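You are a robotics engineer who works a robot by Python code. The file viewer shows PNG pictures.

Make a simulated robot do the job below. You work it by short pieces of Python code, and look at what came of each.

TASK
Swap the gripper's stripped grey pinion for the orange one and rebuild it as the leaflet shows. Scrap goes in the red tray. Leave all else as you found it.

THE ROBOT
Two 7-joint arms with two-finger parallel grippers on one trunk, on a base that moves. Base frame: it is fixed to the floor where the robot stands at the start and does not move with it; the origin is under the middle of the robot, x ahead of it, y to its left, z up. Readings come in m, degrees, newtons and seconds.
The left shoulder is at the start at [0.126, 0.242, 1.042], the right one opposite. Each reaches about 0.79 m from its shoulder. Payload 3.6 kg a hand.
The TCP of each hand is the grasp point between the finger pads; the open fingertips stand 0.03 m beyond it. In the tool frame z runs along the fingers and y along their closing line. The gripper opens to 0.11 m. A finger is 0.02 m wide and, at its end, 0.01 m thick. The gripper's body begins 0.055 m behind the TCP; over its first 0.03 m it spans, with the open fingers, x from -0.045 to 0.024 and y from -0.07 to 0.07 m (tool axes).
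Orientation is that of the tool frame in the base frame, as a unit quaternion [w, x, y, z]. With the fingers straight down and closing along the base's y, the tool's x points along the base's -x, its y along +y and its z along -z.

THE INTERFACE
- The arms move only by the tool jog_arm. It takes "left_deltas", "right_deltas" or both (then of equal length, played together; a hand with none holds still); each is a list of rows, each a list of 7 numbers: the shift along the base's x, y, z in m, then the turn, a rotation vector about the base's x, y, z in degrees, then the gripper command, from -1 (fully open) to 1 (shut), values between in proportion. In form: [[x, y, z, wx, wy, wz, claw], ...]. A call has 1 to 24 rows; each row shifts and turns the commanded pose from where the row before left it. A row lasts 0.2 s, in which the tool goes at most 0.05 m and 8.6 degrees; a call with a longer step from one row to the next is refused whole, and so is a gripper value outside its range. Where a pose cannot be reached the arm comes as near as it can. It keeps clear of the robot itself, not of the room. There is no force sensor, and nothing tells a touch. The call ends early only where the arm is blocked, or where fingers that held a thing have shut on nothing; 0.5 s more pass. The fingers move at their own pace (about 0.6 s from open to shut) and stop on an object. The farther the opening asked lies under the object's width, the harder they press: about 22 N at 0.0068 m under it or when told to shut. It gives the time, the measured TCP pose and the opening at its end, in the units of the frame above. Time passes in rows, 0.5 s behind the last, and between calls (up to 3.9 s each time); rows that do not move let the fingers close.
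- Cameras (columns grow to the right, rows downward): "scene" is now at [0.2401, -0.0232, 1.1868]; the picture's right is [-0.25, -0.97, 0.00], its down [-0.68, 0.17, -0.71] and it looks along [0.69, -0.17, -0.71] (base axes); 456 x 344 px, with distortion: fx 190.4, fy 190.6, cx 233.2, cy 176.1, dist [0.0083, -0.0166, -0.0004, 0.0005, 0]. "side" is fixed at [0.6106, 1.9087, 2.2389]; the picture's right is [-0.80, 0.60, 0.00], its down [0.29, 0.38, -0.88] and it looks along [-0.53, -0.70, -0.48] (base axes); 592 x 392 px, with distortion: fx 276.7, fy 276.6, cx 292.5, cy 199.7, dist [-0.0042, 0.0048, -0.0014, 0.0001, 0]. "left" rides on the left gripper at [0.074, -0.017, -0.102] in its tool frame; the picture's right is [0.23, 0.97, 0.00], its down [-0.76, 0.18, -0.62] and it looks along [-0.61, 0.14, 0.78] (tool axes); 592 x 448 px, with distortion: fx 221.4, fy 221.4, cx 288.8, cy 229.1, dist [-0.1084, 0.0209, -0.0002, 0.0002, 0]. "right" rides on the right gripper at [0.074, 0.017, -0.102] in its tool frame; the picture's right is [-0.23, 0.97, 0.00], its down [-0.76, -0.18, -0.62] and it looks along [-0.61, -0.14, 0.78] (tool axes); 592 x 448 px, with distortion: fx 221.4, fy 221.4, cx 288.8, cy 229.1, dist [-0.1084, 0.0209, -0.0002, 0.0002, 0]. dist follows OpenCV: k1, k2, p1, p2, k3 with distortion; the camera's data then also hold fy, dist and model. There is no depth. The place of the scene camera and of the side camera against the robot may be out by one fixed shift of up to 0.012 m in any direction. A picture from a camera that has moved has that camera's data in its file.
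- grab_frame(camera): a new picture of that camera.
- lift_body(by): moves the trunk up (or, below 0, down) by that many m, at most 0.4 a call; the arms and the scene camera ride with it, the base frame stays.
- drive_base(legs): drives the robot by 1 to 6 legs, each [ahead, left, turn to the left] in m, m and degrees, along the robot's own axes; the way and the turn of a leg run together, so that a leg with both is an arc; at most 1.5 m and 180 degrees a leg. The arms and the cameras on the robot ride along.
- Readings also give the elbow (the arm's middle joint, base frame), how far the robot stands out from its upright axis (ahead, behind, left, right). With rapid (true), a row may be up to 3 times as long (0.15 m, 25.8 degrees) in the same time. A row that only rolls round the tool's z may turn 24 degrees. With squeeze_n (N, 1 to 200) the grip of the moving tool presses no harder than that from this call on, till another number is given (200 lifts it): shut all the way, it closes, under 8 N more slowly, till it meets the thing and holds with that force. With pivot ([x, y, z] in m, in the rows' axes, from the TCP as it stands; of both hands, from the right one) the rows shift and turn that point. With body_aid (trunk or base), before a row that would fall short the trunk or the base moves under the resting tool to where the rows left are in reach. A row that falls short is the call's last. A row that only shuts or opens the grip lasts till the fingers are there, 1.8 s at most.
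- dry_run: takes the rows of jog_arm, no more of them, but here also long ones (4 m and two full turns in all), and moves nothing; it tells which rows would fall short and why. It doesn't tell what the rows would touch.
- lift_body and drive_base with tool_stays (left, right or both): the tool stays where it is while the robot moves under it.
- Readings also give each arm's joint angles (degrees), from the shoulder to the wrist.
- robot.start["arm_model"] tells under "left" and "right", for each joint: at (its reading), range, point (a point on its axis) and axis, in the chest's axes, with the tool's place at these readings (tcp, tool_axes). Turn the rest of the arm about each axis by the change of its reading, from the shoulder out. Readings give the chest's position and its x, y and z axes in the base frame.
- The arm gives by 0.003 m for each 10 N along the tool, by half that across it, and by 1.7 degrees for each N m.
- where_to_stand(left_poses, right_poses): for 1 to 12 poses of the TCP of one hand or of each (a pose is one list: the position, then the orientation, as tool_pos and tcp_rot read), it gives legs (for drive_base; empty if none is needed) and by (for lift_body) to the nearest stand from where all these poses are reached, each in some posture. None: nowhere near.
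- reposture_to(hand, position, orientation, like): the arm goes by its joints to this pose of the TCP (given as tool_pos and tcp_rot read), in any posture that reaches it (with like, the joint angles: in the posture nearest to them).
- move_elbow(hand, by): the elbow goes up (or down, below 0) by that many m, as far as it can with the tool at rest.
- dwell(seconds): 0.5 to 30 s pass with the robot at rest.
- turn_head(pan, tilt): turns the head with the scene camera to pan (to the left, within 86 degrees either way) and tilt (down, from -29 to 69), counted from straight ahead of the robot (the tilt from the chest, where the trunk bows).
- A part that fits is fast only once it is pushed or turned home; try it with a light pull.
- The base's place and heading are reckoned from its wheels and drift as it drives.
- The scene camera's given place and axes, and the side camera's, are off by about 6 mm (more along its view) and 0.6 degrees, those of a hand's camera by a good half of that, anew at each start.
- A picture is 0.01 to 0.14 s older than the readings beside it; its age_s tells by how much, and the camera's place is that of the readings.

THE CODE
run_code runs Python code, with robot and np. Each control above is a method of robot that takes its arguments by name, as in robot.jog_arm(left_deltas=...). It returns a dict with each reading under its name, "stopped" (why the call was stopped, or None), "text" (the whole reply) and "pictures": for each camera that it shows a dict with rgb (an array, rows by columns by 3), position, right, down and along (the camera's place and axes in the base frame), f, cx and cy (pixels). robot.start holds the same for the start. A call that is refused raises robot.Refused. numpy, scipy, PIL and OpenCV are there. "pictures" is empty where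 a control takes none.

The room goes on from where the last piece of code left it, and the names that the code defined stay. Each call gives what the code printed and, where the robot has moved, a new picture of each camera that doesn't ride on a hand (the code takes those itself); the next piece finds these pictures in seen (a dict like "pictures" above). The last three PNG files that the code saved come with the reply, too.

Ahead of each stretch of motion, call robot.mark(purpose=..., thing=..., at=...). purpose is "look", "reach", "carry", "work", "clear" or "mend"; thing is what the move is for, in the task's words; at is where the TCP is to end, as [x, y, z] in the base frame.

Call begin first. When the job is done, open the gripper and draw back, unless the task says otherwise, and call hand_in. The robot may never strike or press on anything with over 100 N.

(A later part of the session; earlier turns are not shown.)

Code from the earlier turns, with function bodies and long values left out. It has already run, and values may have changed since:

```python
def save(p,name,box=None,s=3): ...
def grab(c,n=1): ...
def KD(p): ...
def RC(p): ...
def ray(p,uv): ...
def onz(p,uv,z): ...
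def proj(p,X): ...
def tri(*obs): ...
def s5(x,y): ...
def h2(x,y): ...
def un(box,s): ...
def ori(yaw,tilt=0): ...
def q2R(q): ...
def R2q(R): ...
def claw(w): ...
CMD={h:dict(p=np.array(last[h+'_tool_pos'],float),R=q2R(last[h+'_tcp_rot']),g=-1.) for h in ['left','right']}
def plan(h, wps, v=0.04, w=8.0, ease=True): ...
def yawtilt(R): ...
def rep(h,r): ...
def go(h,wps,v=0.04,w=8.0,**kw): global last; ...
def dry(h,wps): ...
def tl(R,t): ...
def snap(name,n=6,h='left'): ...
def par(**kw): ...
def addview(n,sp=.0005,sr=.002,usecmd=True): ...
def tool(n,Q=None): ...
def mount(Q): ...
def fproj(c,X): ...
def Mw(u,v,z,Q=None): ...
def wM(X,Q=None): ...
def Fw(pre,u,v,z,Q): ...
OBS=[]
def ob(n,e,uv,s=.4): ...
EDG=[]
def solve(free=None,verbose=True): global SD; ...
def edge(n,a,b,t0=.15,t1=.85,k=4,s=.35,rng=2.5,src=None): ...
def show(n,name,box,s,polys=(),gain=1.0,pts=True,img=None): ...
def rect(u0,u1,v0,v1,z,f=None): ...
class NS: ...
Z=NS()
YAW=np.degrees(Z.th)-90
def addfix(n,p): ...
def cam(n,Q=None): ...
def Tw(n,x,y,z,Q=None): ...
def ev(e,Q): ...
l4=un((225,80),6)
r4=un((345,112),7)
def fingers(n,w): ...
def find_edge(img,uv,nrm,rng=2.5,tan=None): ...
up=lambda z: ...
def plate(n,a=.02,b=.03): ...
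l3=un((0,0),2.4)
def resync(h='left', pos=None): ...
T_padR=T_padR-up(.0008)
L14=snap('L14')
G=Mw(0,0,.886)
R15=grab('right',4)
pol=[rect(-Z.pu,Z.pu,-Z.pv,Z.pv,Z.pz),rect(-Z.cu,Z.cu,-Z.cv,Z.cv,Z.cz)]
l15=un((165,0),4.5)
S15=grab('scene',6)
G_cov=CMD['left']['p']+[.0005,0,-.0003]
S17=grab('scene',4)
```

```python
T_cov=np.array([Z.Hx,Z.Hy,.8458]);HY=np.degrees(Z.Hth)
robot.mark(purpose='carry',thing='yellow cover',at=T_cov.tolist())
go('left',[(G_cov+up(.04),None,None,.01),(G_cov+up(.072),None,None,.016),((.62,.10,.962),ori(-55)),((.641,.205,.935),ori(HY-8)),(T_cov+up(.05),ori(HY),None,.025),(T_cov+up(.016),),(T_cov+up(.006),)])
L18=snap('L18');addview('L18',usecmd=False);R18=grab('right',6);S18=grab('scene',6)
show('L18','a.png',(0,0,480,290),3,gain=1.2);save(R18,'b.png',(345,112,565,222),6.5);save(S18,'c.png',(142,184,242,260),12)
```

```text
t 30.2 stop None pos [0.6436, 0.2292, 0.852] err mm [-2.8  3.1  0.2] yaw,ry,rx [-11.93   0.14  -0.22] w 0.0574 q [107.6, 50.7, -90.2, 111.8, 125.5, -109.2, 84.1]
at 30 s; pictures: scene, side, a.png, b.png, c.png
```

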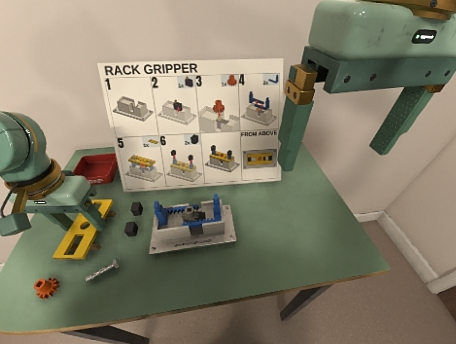

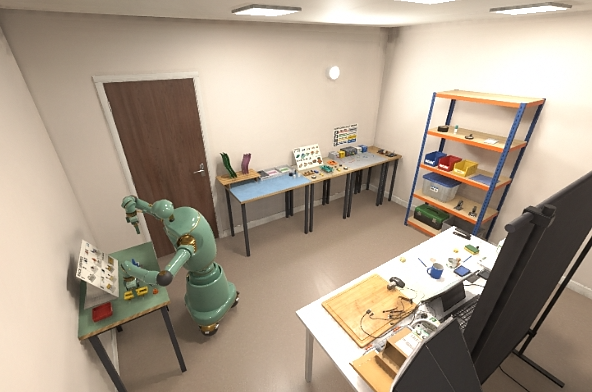

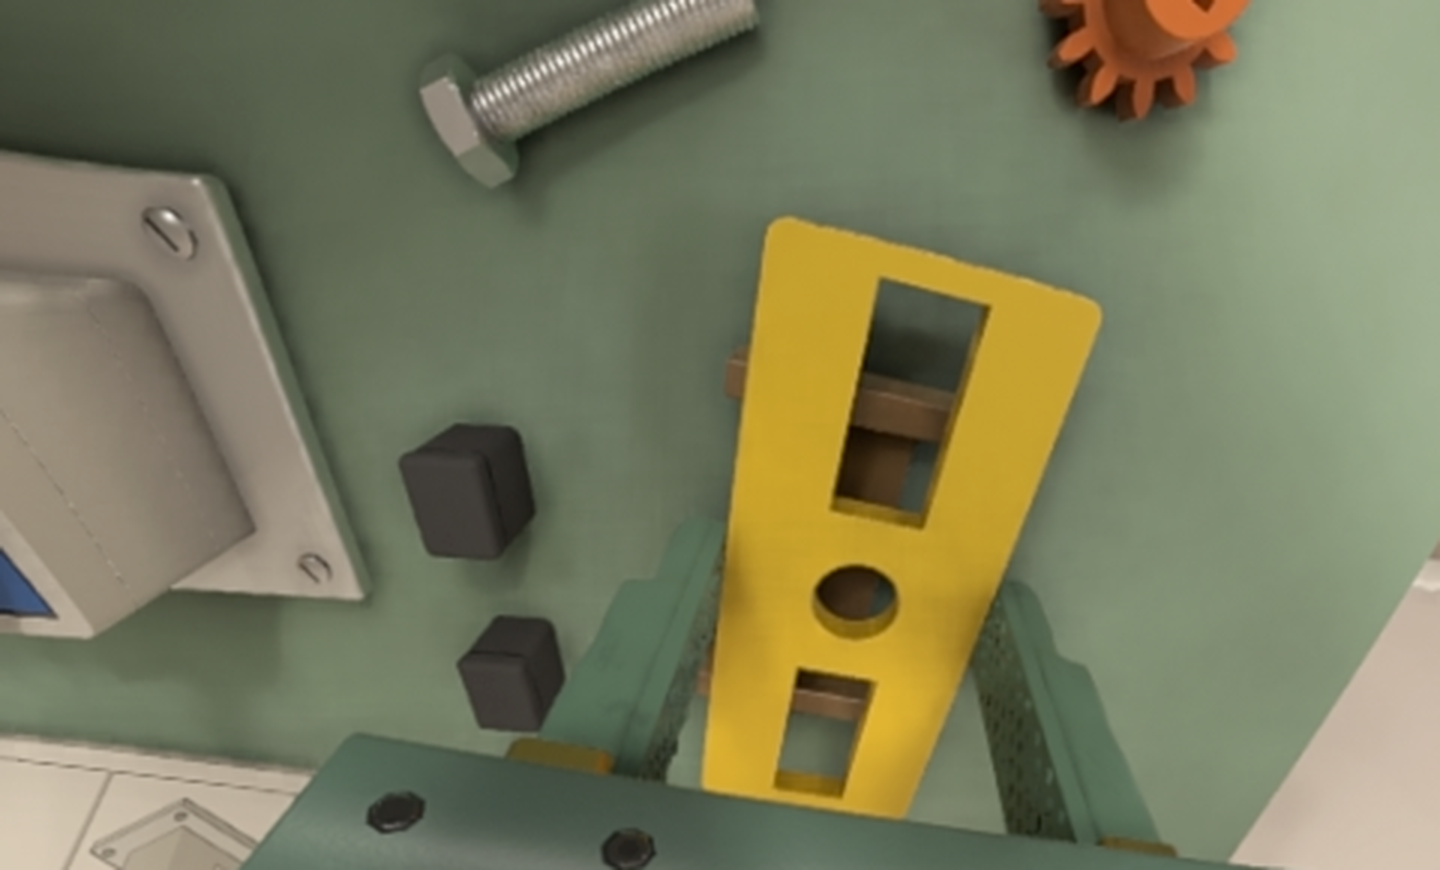

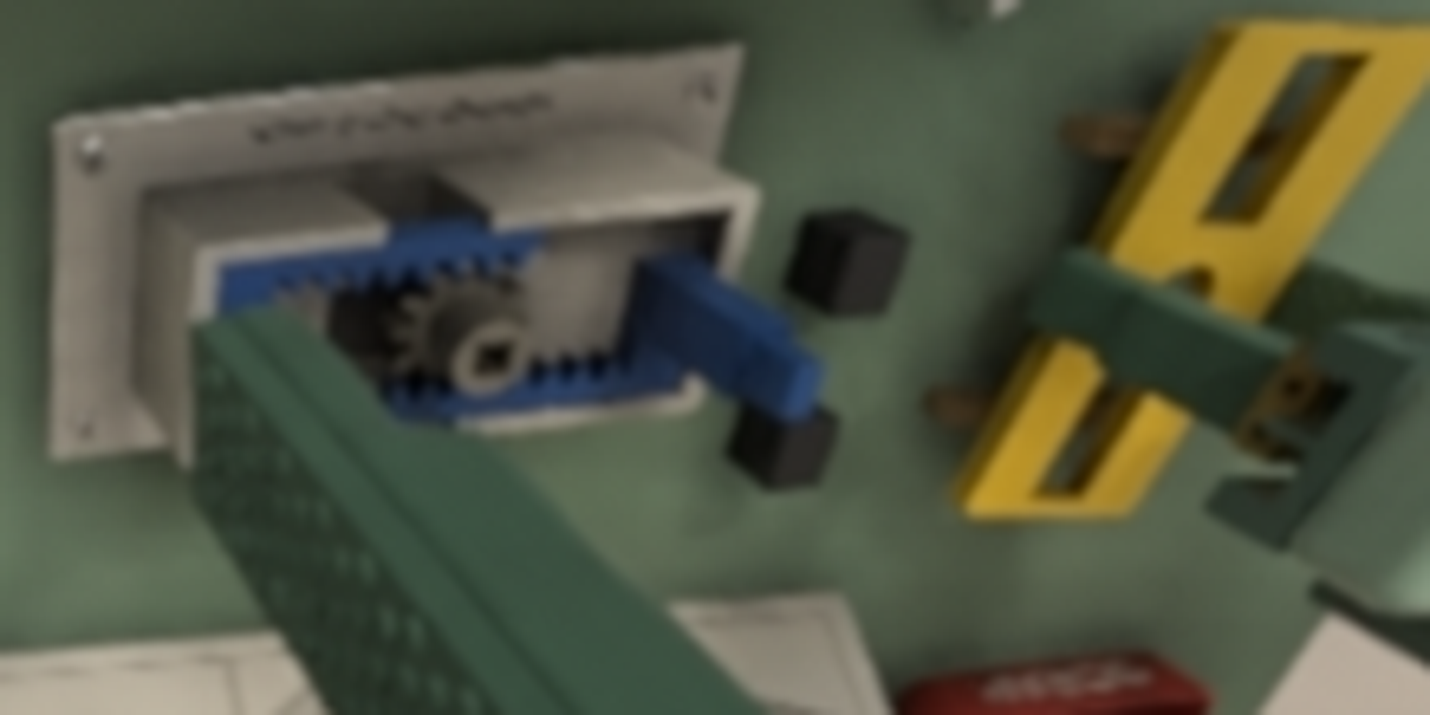

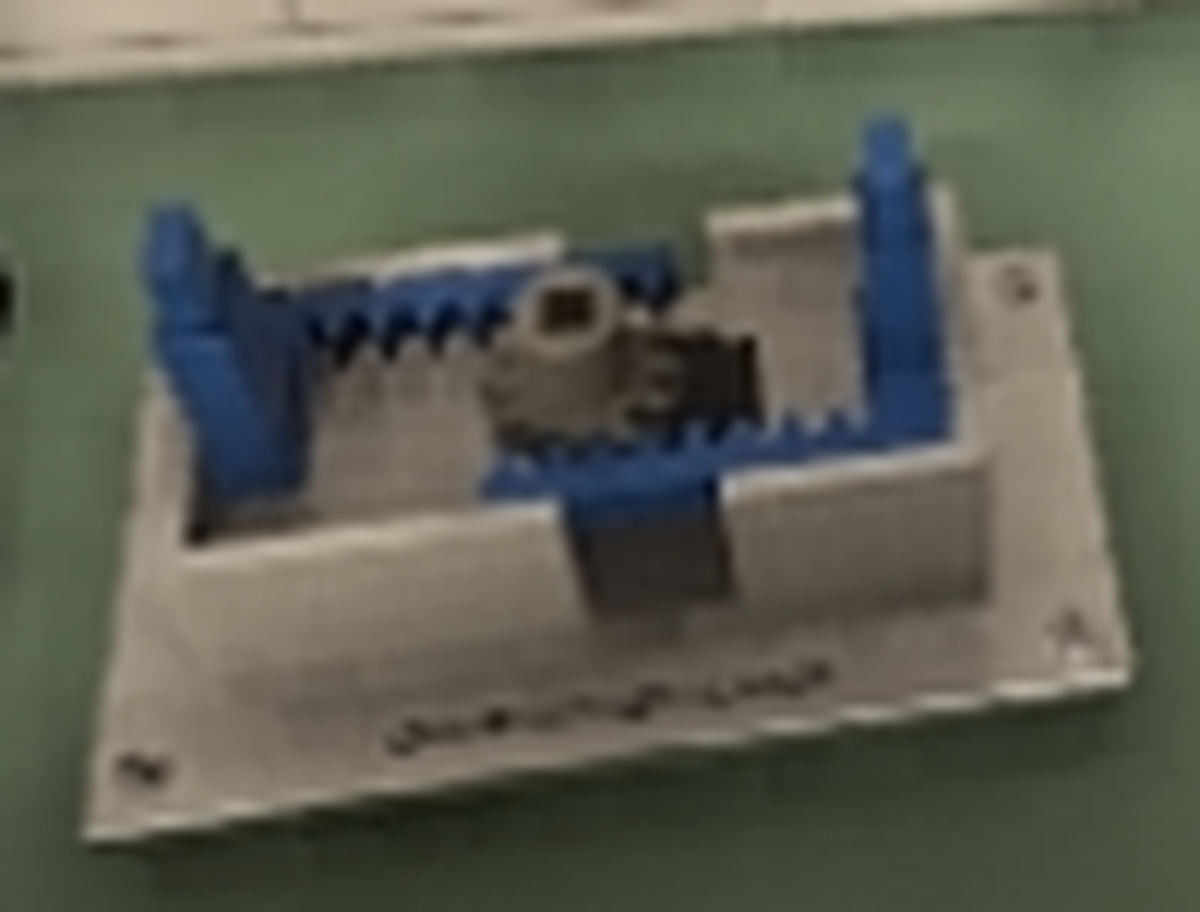

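```python
robot.mark(purpose='carry',thing='yellow cover',at=T_cov.tolist())
go('left',[(T_cov+up(.002),),(T_cov,None,None,.002)])
L19=snap('L19');addview('L19',usecmd=False)
robot.mark(purpose='clear',thing='yellow cover',at=(T_cov+up(.04)).tolist())
go('left',[(T_cov,None,.07)])
L20=snap('L20');addview('L20',usecmd=False)
print(L19['T0'][0],L20['T0'][0])
G=Mw(0,.055,.902)
robot.mark(purpose='reach',thing='left rack',at=G.tolist())
go('left',[(T_cov+up(.03),),((.64,.20,.925),ori(HY-16),.06),((.62,.12,.955),ori(-60),.045),(Mw(0,.055,.945),ori(YAW),.034)])
L21=snap('L21');addview('L21',usecmd=False)
show('L20','a.png',(165,0,435,280),3,gain=1.2);show('L21','b.png',(225,80,375,270),7,gain=1.4)
```

```text
t 30.9 stop None pos [0.6464, 0.2275, 0.8482] err mm [-0.   1.4  2.4] yaw,ry,rx [-11.93   0.13  -0.1 ] w 0.0574 q [106.9, 50.3, -90.3, 111.4, 124.6, -108.7, 83.8]
t 31.5 stop None pos [0.6465, 0.2279, 0.8479] err mm [0.1 1.8 2.1] yaw,ry,rx [-11.48   0.13  -0.1 ] w 0.0703 q [106.9, 50.4, -90.3, 111.3, 124.5, -108.7, 84.2]
[0.6462 0.2277 0.8481] [0.6462 0.2277 0.8473]
t 35.0 stop None pos [0.6067, 0.062, 0.9458] err mm [-0.5 -0.8  0.8] yaw,ry,rx [-94.13   0.08  -0.08] w 0.0331 q [111.3, 23.1, -77.1, 107.3, 144.2, -128.7, 37.5]
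at 35 s; pictures: scene, side, a.png, b.png
```

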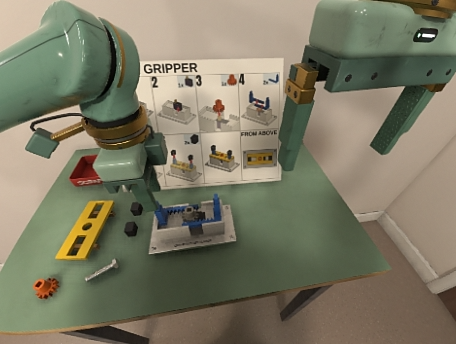

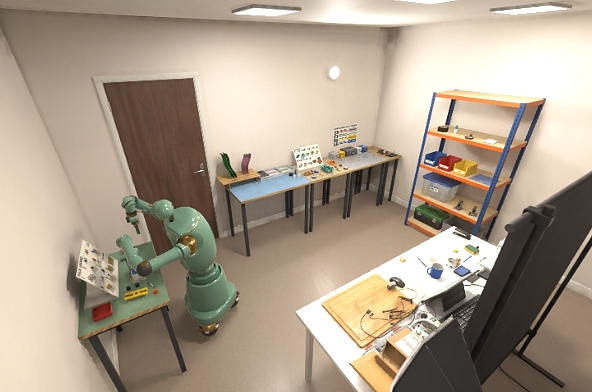

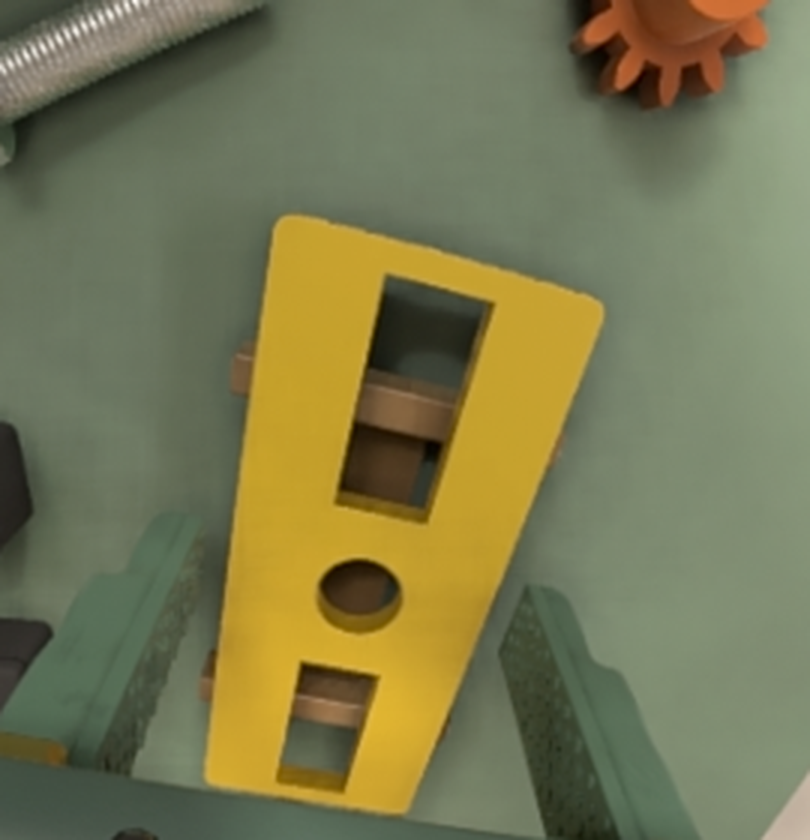

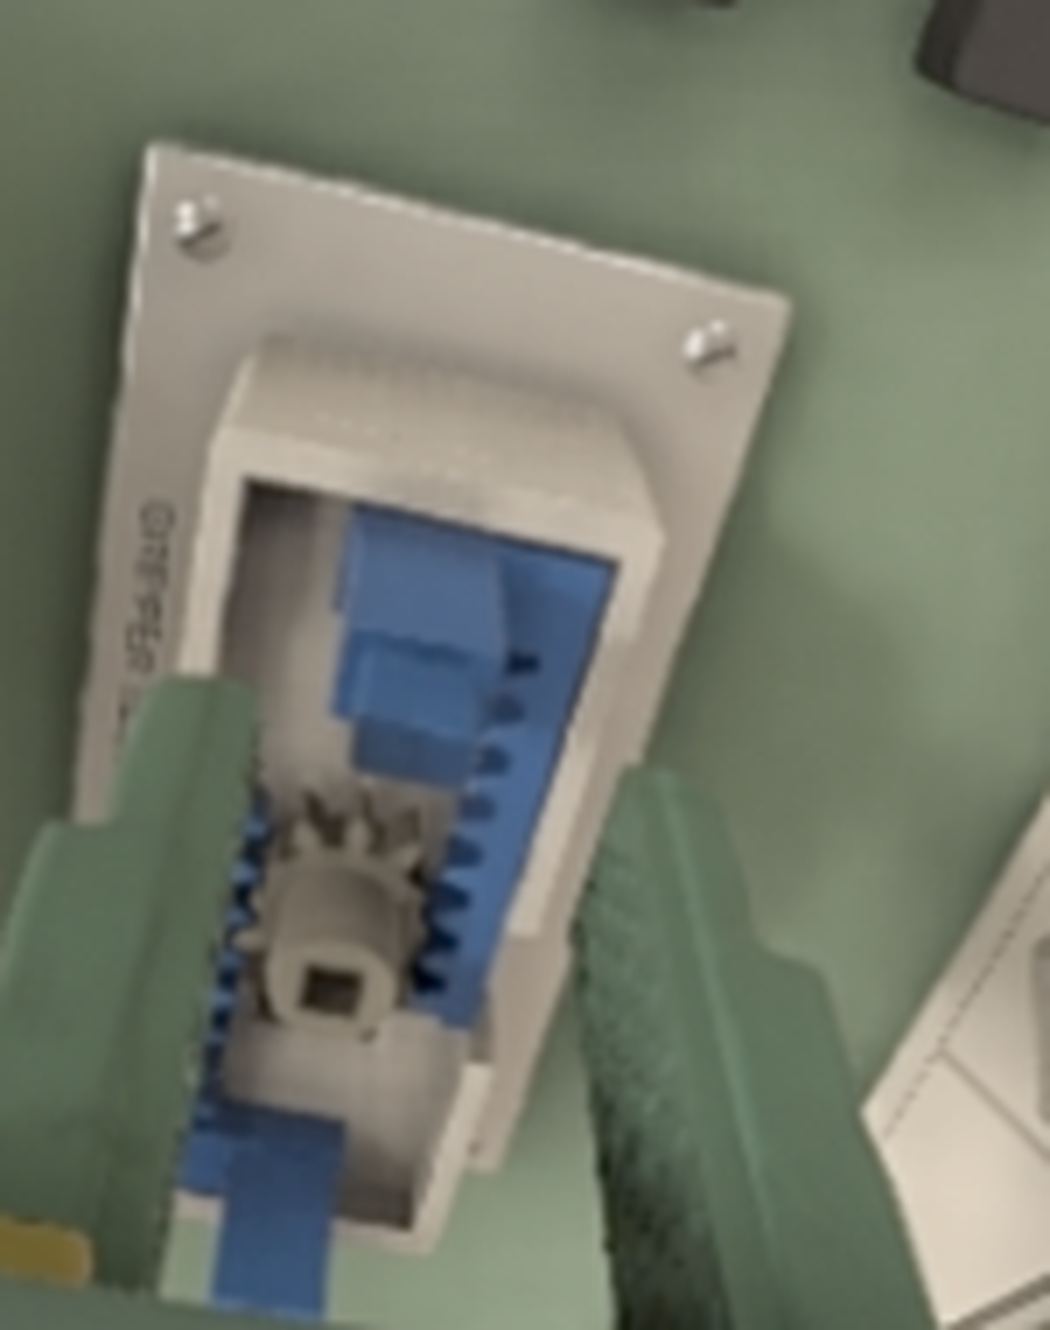

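```python
G=Mw(0.0004,.055,.8975)
robot.mark(purpose='reach',thing='left rack',at=G.tolist())
go('left',[(G+up(.006),None,None,.025),(G,None,.03)])
L22=snap('L22');addview('L22',usecmd=False)
plate('L21',.0,.02);plate('L22',.03,.06);plate('L16',.0,.085);EDG.pop();plate('L17',0,.085);EDG.pop()
l16=un((165,0),4)
ob('L16','M(pu,pv,pz)',l16(864,259));ob('L17','M(pu,pv,pz)',l16(829,254));ob('L16','M(-su,s0,cz)',l16(445,680));ob('L16','M(su,s0,cz)',l16(570,706));ob('L16','M(-su,s1,cz)',l16(513,370));ob('L16','M(su,s1,cz)',l16(662,408));ob('L16','M(-su,-s0,cz)',l16(403,890));ob('L16','M(su,-s0,cz)',l16(510,908));ob('L16','M(hu,hv,hz)',l16(478,841))
def vk(n): return [n+'_'+k for k in 'xyzabc']
solve(vk('L21')+vk('L22')+vk('L16')+vk('L17'))
for n in ['L16','L17','L21','L22']: print(n,wM(tool(n)[0]),yawtilt(tool(n)[1]))
show('L22','a.png',(225,100,375,275),7,gain=1.4)
```

```text
t 36.3 stop None pos [0.6064, 0.0599, 0.9006] err mm [-1.2 -2.9  3.1] yaw,ry,rx [-94.05   0.32   0.01] w 0.0297 q [103.6, 23.1, -76.9, 109.4, 136.5, -127.8, 37.4]
L21_x=0.6(0.3) L21_y=0.4(0.3) L21_z=0.0(0.4) L22_x=0.2(0.2) L22_y=-0.5(0.2) L22_z=-0.4(0.3) L16_x=0.5(0.1) L16_y=0.1(0.1) L16_z=-0.0(0.2) L17_x=-0.4(0.2) L17_y=0.0(0.2) L17_z=0.0(0.4)
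  out L4 M(su,-s0,cz) [0.87 0.09]
  out L6 M(su,-s0,cz) [ 0.99 -0.34]
  out L7 M(-pu,pv,pz) [-0.09 -1.17]
  out L15 M(-su,s0,cz0) [-1.41 -0.12]
  outE L3 M(-du,dL-dv,dz)-M(-du,dL+dv,dz) [ 0.15 -0.35 -0.78]
  outE L4 M(du,dL-dv,dz)-M(du,dL+dv,dz) [-0.28 -0.03  1.97]
L16 [0.     0.0005 0.8866] [-94.2766  -0.0291  -0.0658]
L17 [-0.0001 -0.0001  0.9069] [-94.274    0.0039  -0.0384]
L21 [0.0004 0.0546 0.945 ] [-94.0563   0.0197   0.0139]
L22 [-0.0004  0.053   0.8997] [-93.9743   0.265    0.0363]
at 36 s; pictures: scene, side, a.png
```

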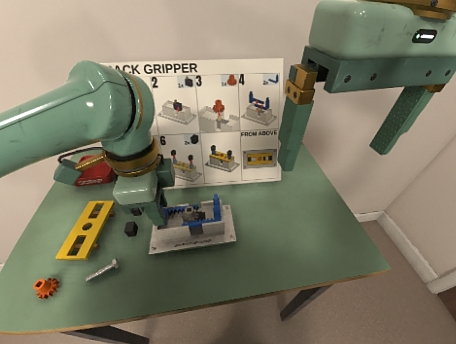

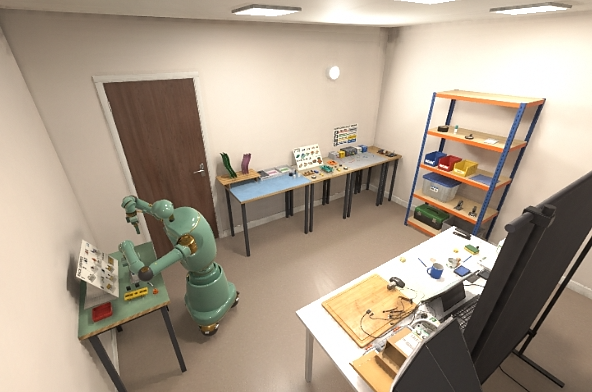

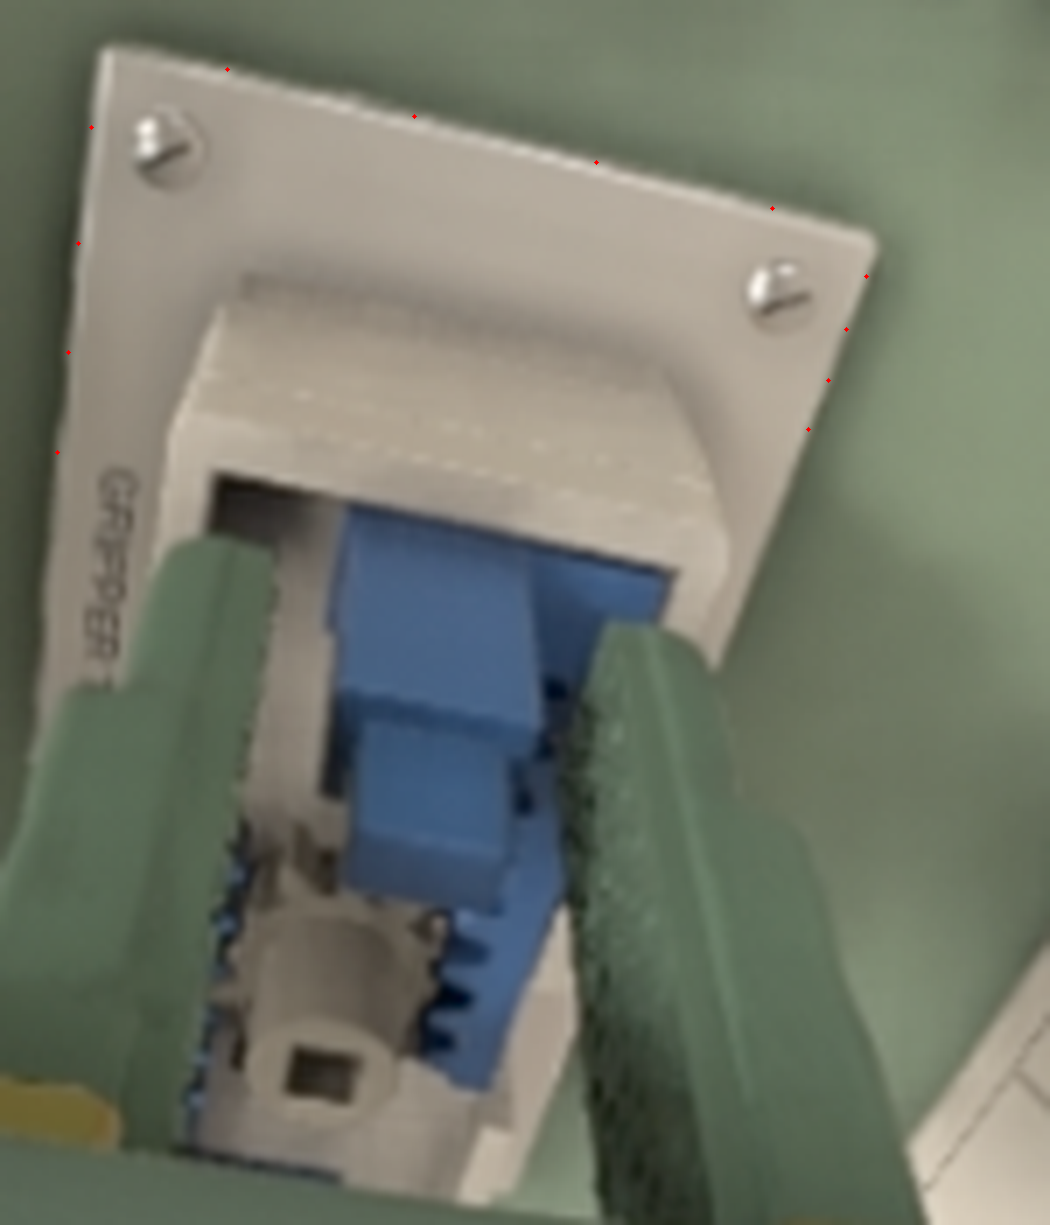

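```python
G_rL=G+[-.0003,0,0]
robot.mark(purpose='work',thing='left rack',at=(G_rL+up(.04)).tolist())
go('left',[(G_rL,None,.025),(G_rL,None,0)])
L23=snap('L23');addview('L23',usecmd=False);R23=grab('right',4)
go('left',[(G_rL+up(.016),None,None,.004)])
L24=snap('L24');addview('L24',usecmd=False);R24=grab('right',4)
plate('L23',.03,.06);plate('L24',.03,.06)
solve(vk('L23')+vk('L24'),False)
for n in ['L23','L24']: print(n,wM(tool(n)[0]),yawtilt(tool(n)[1]))
show('L23','a.png',(225,100,375,275),6,gain=1.4);show('L24','b.png',(225,100,375,275),6,gain=1.4);save(R24,'c.png',(345,112,525,232),7)
```

```text
t 37.2 stop None pos [0.6064, 0.0602, 0.9009] err mm [-0.9 -2.6  3.4] yaw,ry,rx [-93.97  -0.16  -0.17] w 0.0169 q [103.5, 23.3, -76.8, 109.8, 136.0, -127.7, 37.5]
t 38.3 stop None pos [0.6069, 0.0633, 0.9157] err mm [-0.4  0.5  2.2] yaw,ry,rx [-93.97  -0.16  -0.17] w 0.0169 q [106.3, 23.4, -76.9, 109.2, 138.7, -127.9, 37.5]
L23 [-0.0005  0.0533  0.9002] [-93.939   -0.1413  -0.1075]
L24 [-0.      0.0548  0.9162] [-93.8972  -0.1995  -0.1311]
at 38 s; pictures: scene, side, a.png, b.png, c.png
```

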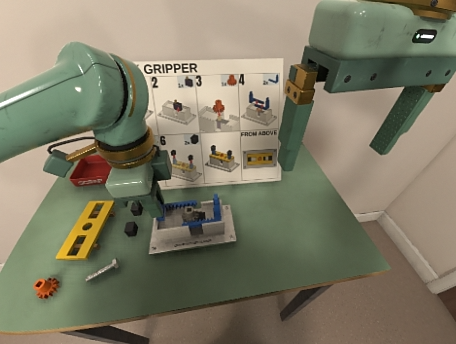

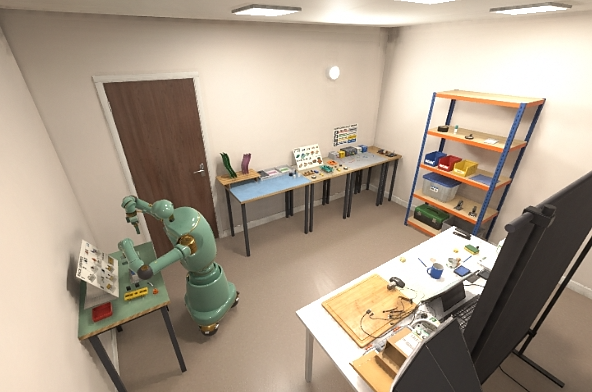

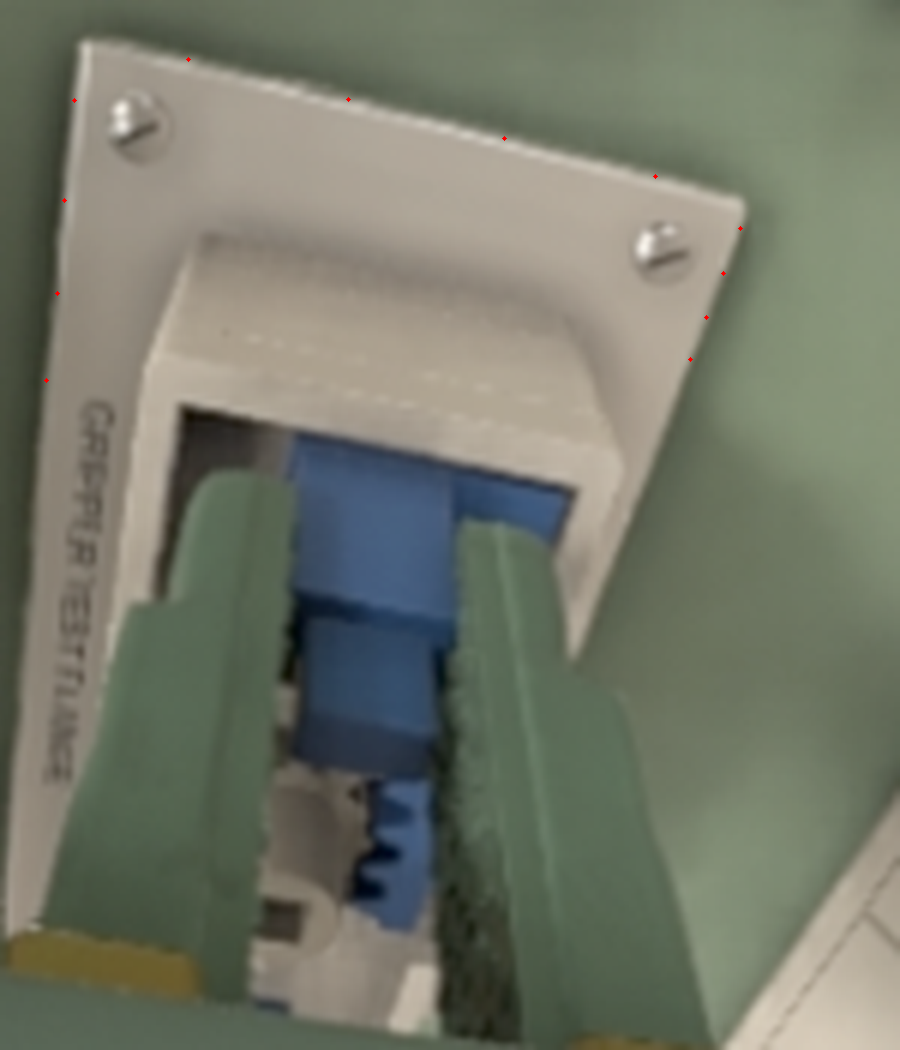

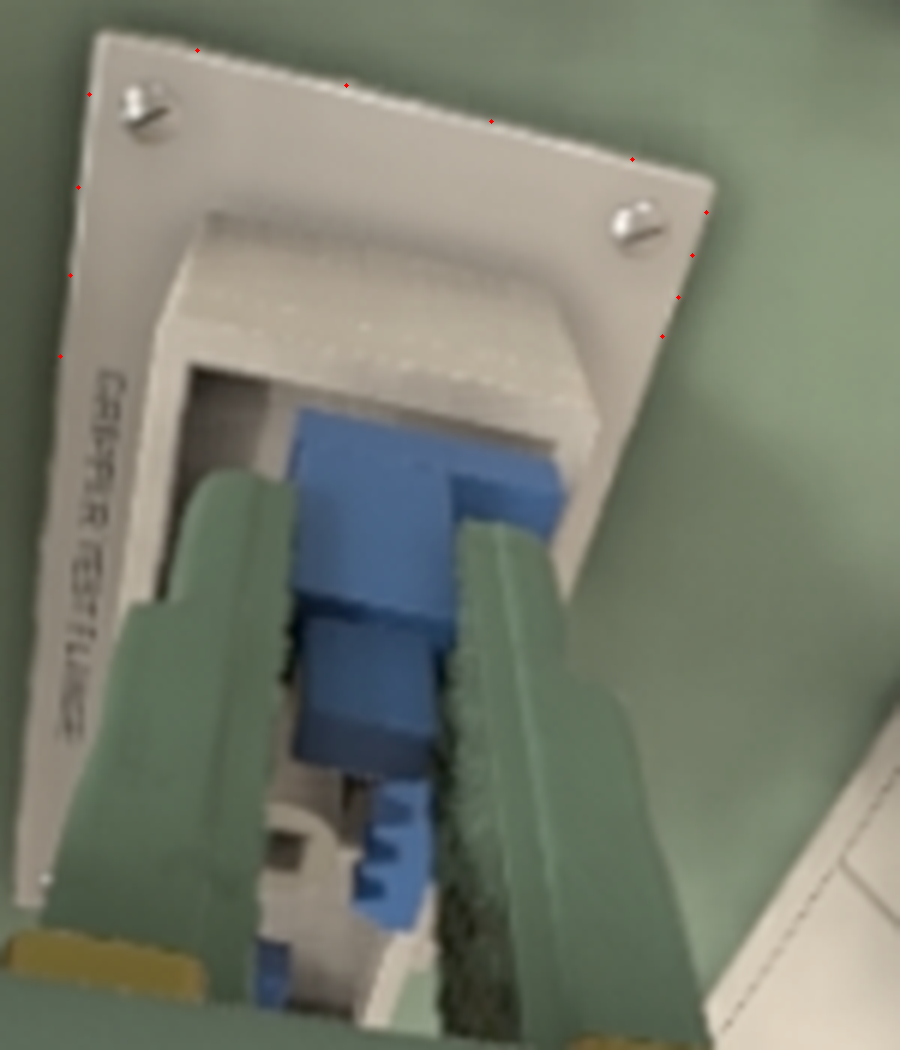

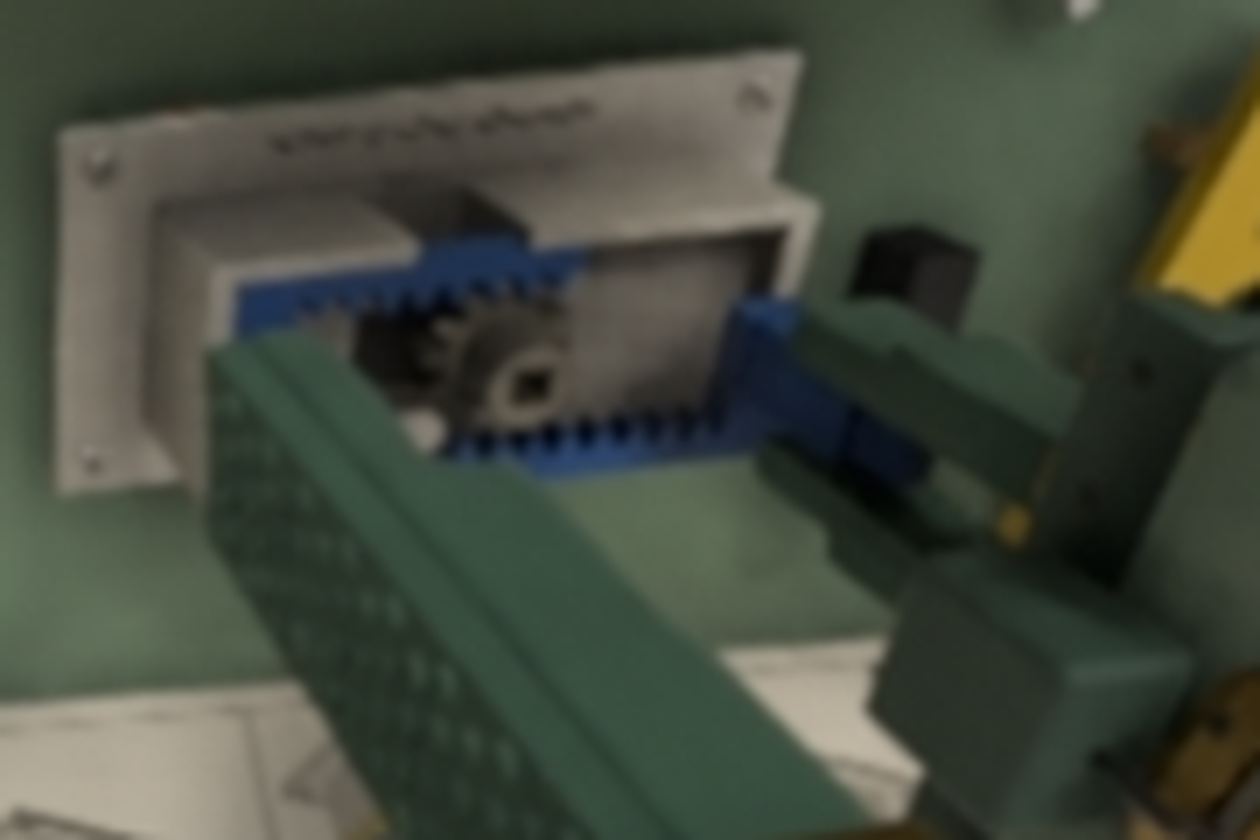

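```python
l23=un((225,100),6)
def onv(c,uv,v):
    o,d=ray(c,uv); a=wM(o); b=wM(o+d)-a; return a+b*(v-a[1])/b[1]
c=cam('L23')
for v in (.0605,.0615): print([onv(c,l23(*q),v) for q in [(299,406),(553,457),(566,490),(299,592),(455,622)]])
print([wM(onz(c,l23(*q),.854)) for q in [(181,402),(580,488),(419,931),(385,929)]])
l21=un((225,80),7);c=cam('L21');print([wM(onz(c,l21(*q),.854)) for q in [(244,475),(620,562),(413,1230),(470,1030)]])
c=cam('L2');print([onz(c,l3(*q),.8005) for q in [(33,477),(400,240),(790,3)]])
```

```text
[array([-0.0103,  0.0605,  0.8442]), array([0.0228, 0.0605, 0.8427]), array([0.0234, 0.0605, 0.8518]), array([-0.0083,  0.0605,  0.8881]), array([0.0074, 0.0605, 0.888 ])]
[array([-0.0104,  0.0615,  0.8465]), array([0.0222, 0.0615, 0.8451]), array([0.0228, 0.0615, 0.854 ]), array([-0.0084,  0.0615,  0.8898]), array([0.0071, 0.0615, 0.8896])]
[array([-0.0242,  0.0622,  0.854 ]), array([0.0244, 0.0622, 0.854 ]), array([ 0.024 , -0.0156,  0.854 ]), array([ 0.0187, -0.0164,  0.854 ])]
[array([-0.0245,  0.062 ,  0.854 ]), array([0.0239, 0.0617, 0.854 ]), array([ 0.0239, -0.0617,  0.854 ]), array([ 0.0232, -0.0163,  0.854 ])]
[array([ 0.428 , -0.3545,  0.8005]), array([ 0.4604, -0.0002,  0.8005]), array([0.4679, 0.2087, 0.8005])]
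at 38 s; pictures: none, as the robot has not moved
```

```python
T_rL=np.array([.508,.13,.8568])
robot.mark(purpose='carry',thing='left rack',at=T_rL.tolist())
go('left',[(G_rL+up(.04),None,None,.025),((.57,.09,.94),),((.52,.122,.925),),(T_rL+up(.03),),(T_rL+up(.008),),(T_rL+up(.003),),(T_rL,)])
L25=snap('L25');addview('L25',usecmd=False);print(L25['T0'][0])
show('L25','a.png',(165,60,475,280),4,gain=1.3)
```

```text
t 40.7 stop None pos [0.5077, 0.1298, 0.8579] err mm [-0.3 -0.2  1.1] yaw,ry,rx [-94.13   0.    -0.  ] w 0.0169 q [97.6, 38.7, -79.0, 137.5, 130.9, -122.6, 46.2]
[0.5072 0.1297 0.8578]
at 41 s; pictures: scene, side, a.png
```

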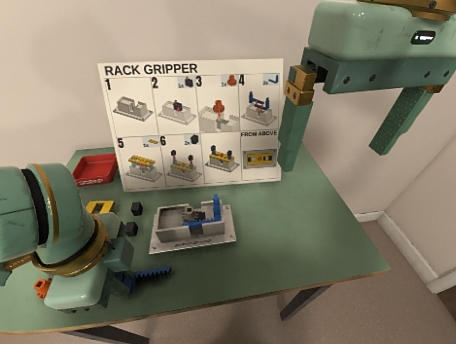

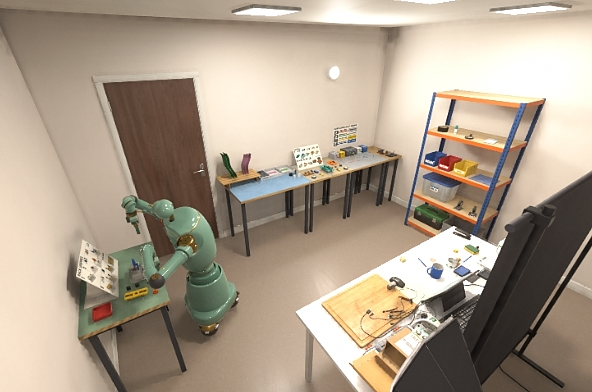

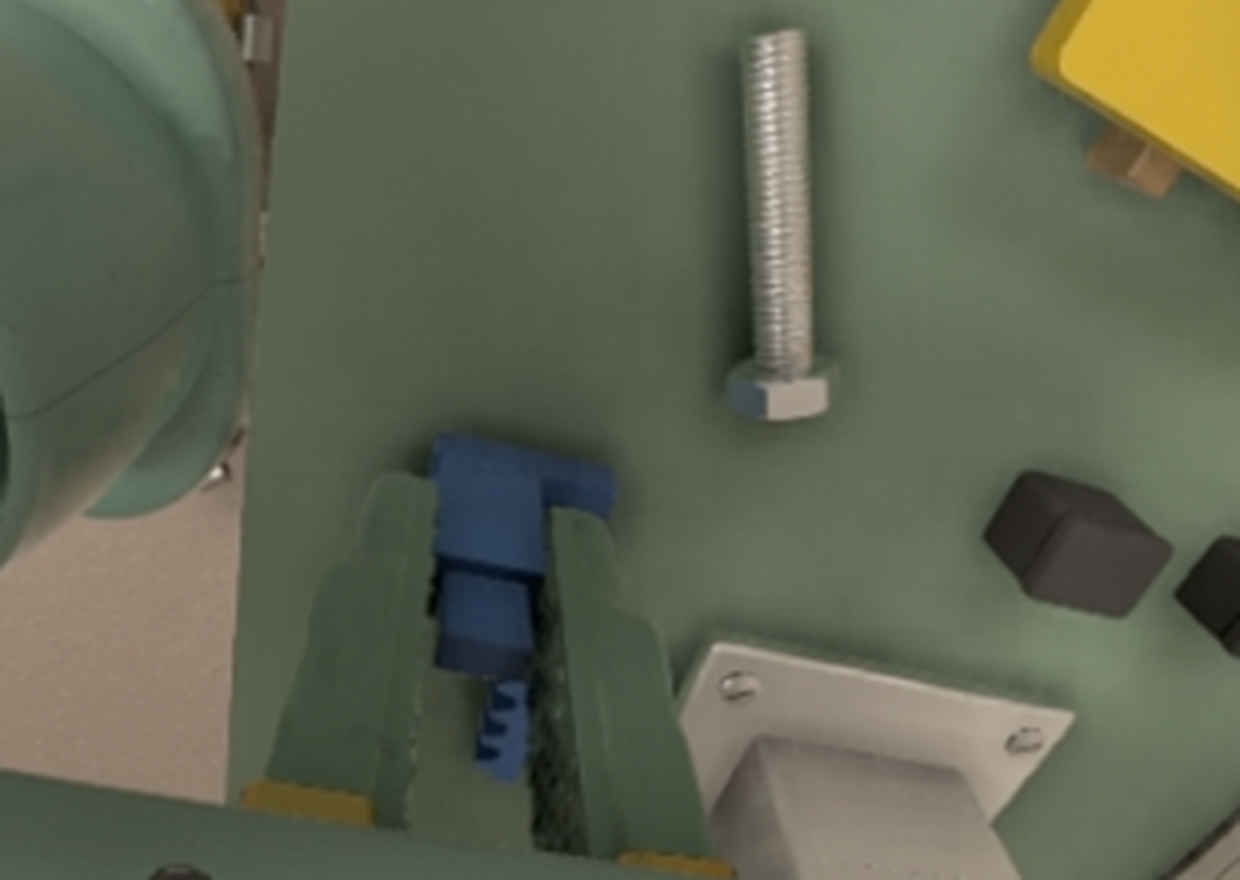

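```python
robot.mark(purpose='clear',thing='left rack',at=(T_rL+up(.05)).tolist())
go('left',[(T_rL,None,.03)])
L26=snap('L26');addview('L26',usecmd=False);print(L26['T0'][0])
G=Mw(0,-.055,.8985)
robot.mark(purpose='reach',thing='right rack',at=G.tolist())
go('left',[(T_rL+up(.045),None,None,.025),((.54,.06,.94),),((.585,-.02,.955),),(G+up(.048),),(G+up(.008),None,None,.02),(G,None,None,.004)])
L27=snap('L27');addview('L27',usecmd=False)
par(iu=.0242,iv=.062,iz=.854)
ob('L23','M(-iu,iv,iz)',l23(181,402));ob('L23','M(iu,iv,iz)',l23(580,488));ob('L21','M(-iu,iv,iz)',l21(244,475));ob('L21','M(iu,iv,iz)',l21(620,562));ob('L21','M(iu,-iv,iz)',l21(413,1230));ob('L24','M(-iu,iv,iz)',l23(190,363))
print(wM(tool('L27')[0]))
pol=[rect(-Z.pu,Z.pu,-Z.pv,Z.pv,Z.pz),rect(-Z.iu,Z.iu,-Z.iv,Z.iv,Z.iz)]
show('L26','a.png',(165,60,475,280),3,gain=1.3);show('L27','b.png',(205,0,395,260),5.5,pol,gain=1.3)
```

```text
t 41.3 stop None pos [0.5072, 0.1304, 0.8576] err mm [-0.8  0.4  0.8] yaw,ry,rx [-94.13   0.    -0.  ] w 0.0298 q [97.7, 38.7, -79.0, 137.4, 131.0, -122.6, 46.1]
[0.5074 0.1302 0.8577]
t 44.2 stop None pos [0.5984, -0.0459, 0.9003] err mm [-0.3  0.9  1.8] yaw,ry,rx [-94.13   0.    -0.  ] w 0.0298 q [105.4, 4.2, -79.2, 95.4, 133.4, -125.6, 41.0]
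[-0.0005 -0.0542  0.9006]
at 44 s; pictures: scene, side, a.png, b.png
```

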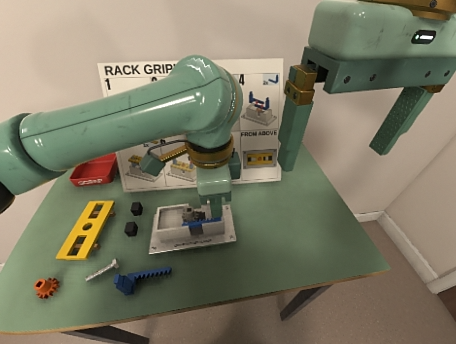

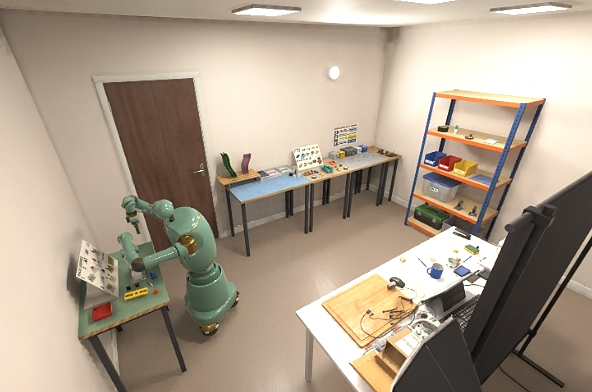

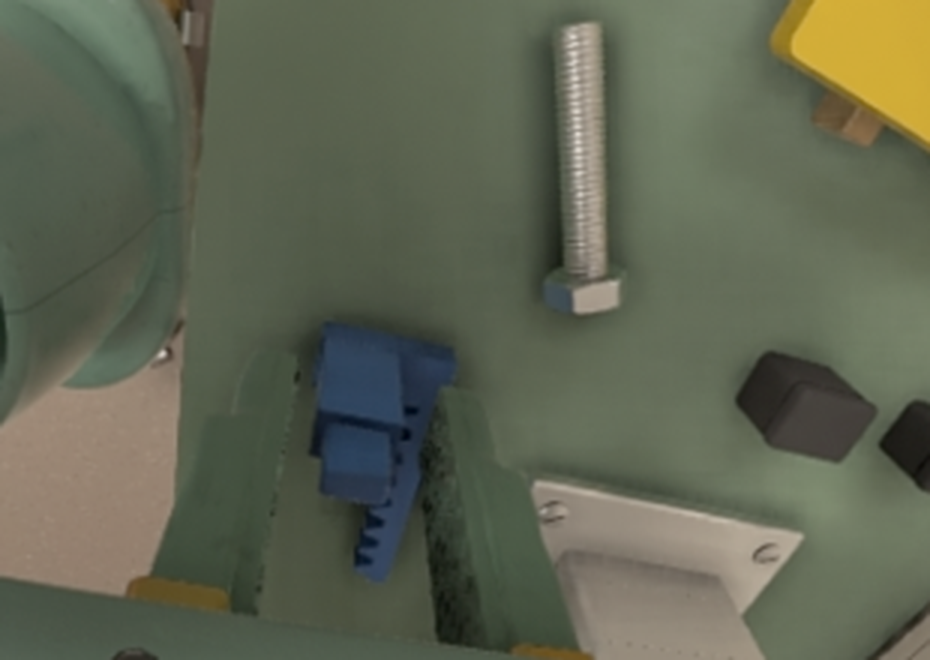

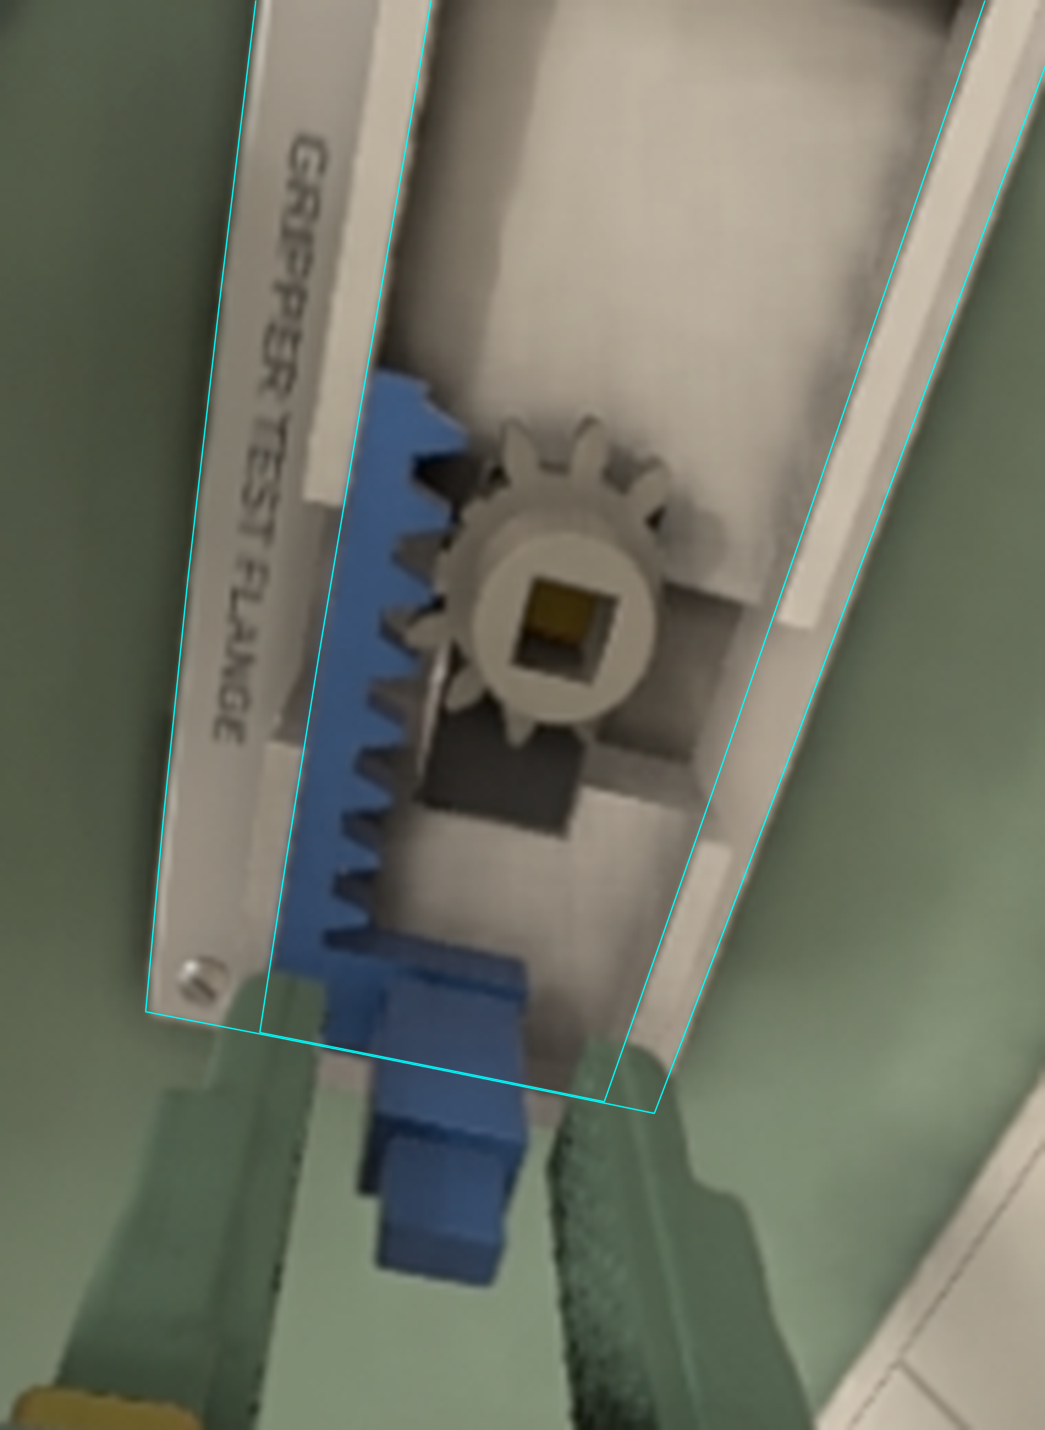

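```python
l27=un((205,0),5.5)
def sides(n,t1=.8):
    edge(n,'M(-pu,-pv,pz)','M(-pu,pv,pz)',.05,t1,6,rng=2);edge(n,'M(pu,-pv,pz)','M(pu,pv,pz)',.12,t1,6,rng=2)
sides('L27');ob('L27','M(-pu,-pv,pz)',l27(146,1013));ob('L27','M(hu,hv,hz)',l27(565,631))
solve(vk('L27'),False);c=cam('L27');print(wM(tool('L27')[0]))
for q in [(512,424),(594,423),(668,468),(405,633),(445,708),(515,745)]:
    X=wM(onz(c,l27(*q),.8535)); print(X,np.hypot(*X[:2]).round(4),np.degrees(np.arctan2(X[1],X[0])).round(1))
print(np.array([wM(onz(c,l27(*q),Z.hz)) for q in [(533,575),(622,597),(595,688),(510,665)]]))
print(np.array([wM(onz(c,l27(*q),.8535)) for q in [(412,467),(392,549),(379,622),(368,697),(355,765),(343,829),(332,887),(323,939)]]))
G_rR=G+[.0003,0,0]
robot.mark(purpose='work',thing='right rack',at=(G_rR+up(.04)).tolist())
go('left',[(G_rR,None,.025),(G_rR,None,0)])
L28=snap('L28');addview('L28',usecmd=False);R28=grab('right',4)
go('left',[(G_rR+up(.016),None,None,.004)])
L29=snap('L29');addview('L29',usecmd=False)
show('L28','a.png',(205,0,395,260),4.5,gain=1.3);show('L29','b.png',(205,0,395,260),4.5,gain=1.3)
```

```text
[-0.0007 -0.0538  0.9004]
[-0.009   0.0145  0.8535] 0.017 121.7
[-0.0008  0.0166  0.8535] 0.0166 92.7
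[0.008  0.0144 0.8535] 0.0165 61.1
[-0.0155 -0.0082  0.8535] 0.0175 -152.0
[-0.0093 -0.0152  0.8535] 0.0178 -121.4
[-0.0004 -0.0175  0.8535] 0.0175 -91.3
[[-0.0047  0.0032  0.8712]
 [ 0.0042  0.0033  0.8712]
 [ 0.0041 -0.0056  0.8712]
 [-0.0047 -0.0054  0.8712]]
[[-0.0182  0.0082  0.8535]
 [-0.0186 -0.0001  0.8535]
 [-0.0185 -0.0077  0.8535]
 [-0.0182 -0.016   0.8535]
 [-0.0182 -0.024   0.8535]
 [-0.0182 -0.0319  0.8535]
 [-0.0183 -0.0395  0.8535]
 [-0.0182 -0.0466  0.8535]]
t 45.2 stop None pos [0.5988, -0.046, 0.8998] err mm [-0.2  0.8  1.3] yaw,ry,rx [-94.13   0.    -0.  ] w 0.0173 q [105.3, 4.2, -79.2, 95.3, 133.3, -125.6, 40.8]
t 46.3 stop None pos [0.5985, -0.0465, 0.9168] err mm [-0.5  0.3  2.3] yaw,ry,rx [-94.05   0.08   0.08] w 0.0173 q [107.8, 4.0, -79.0, 94.4, 135.9, -126.0, 40.8]
at 46 s; pictures: scene, side, a.png, b.png
```

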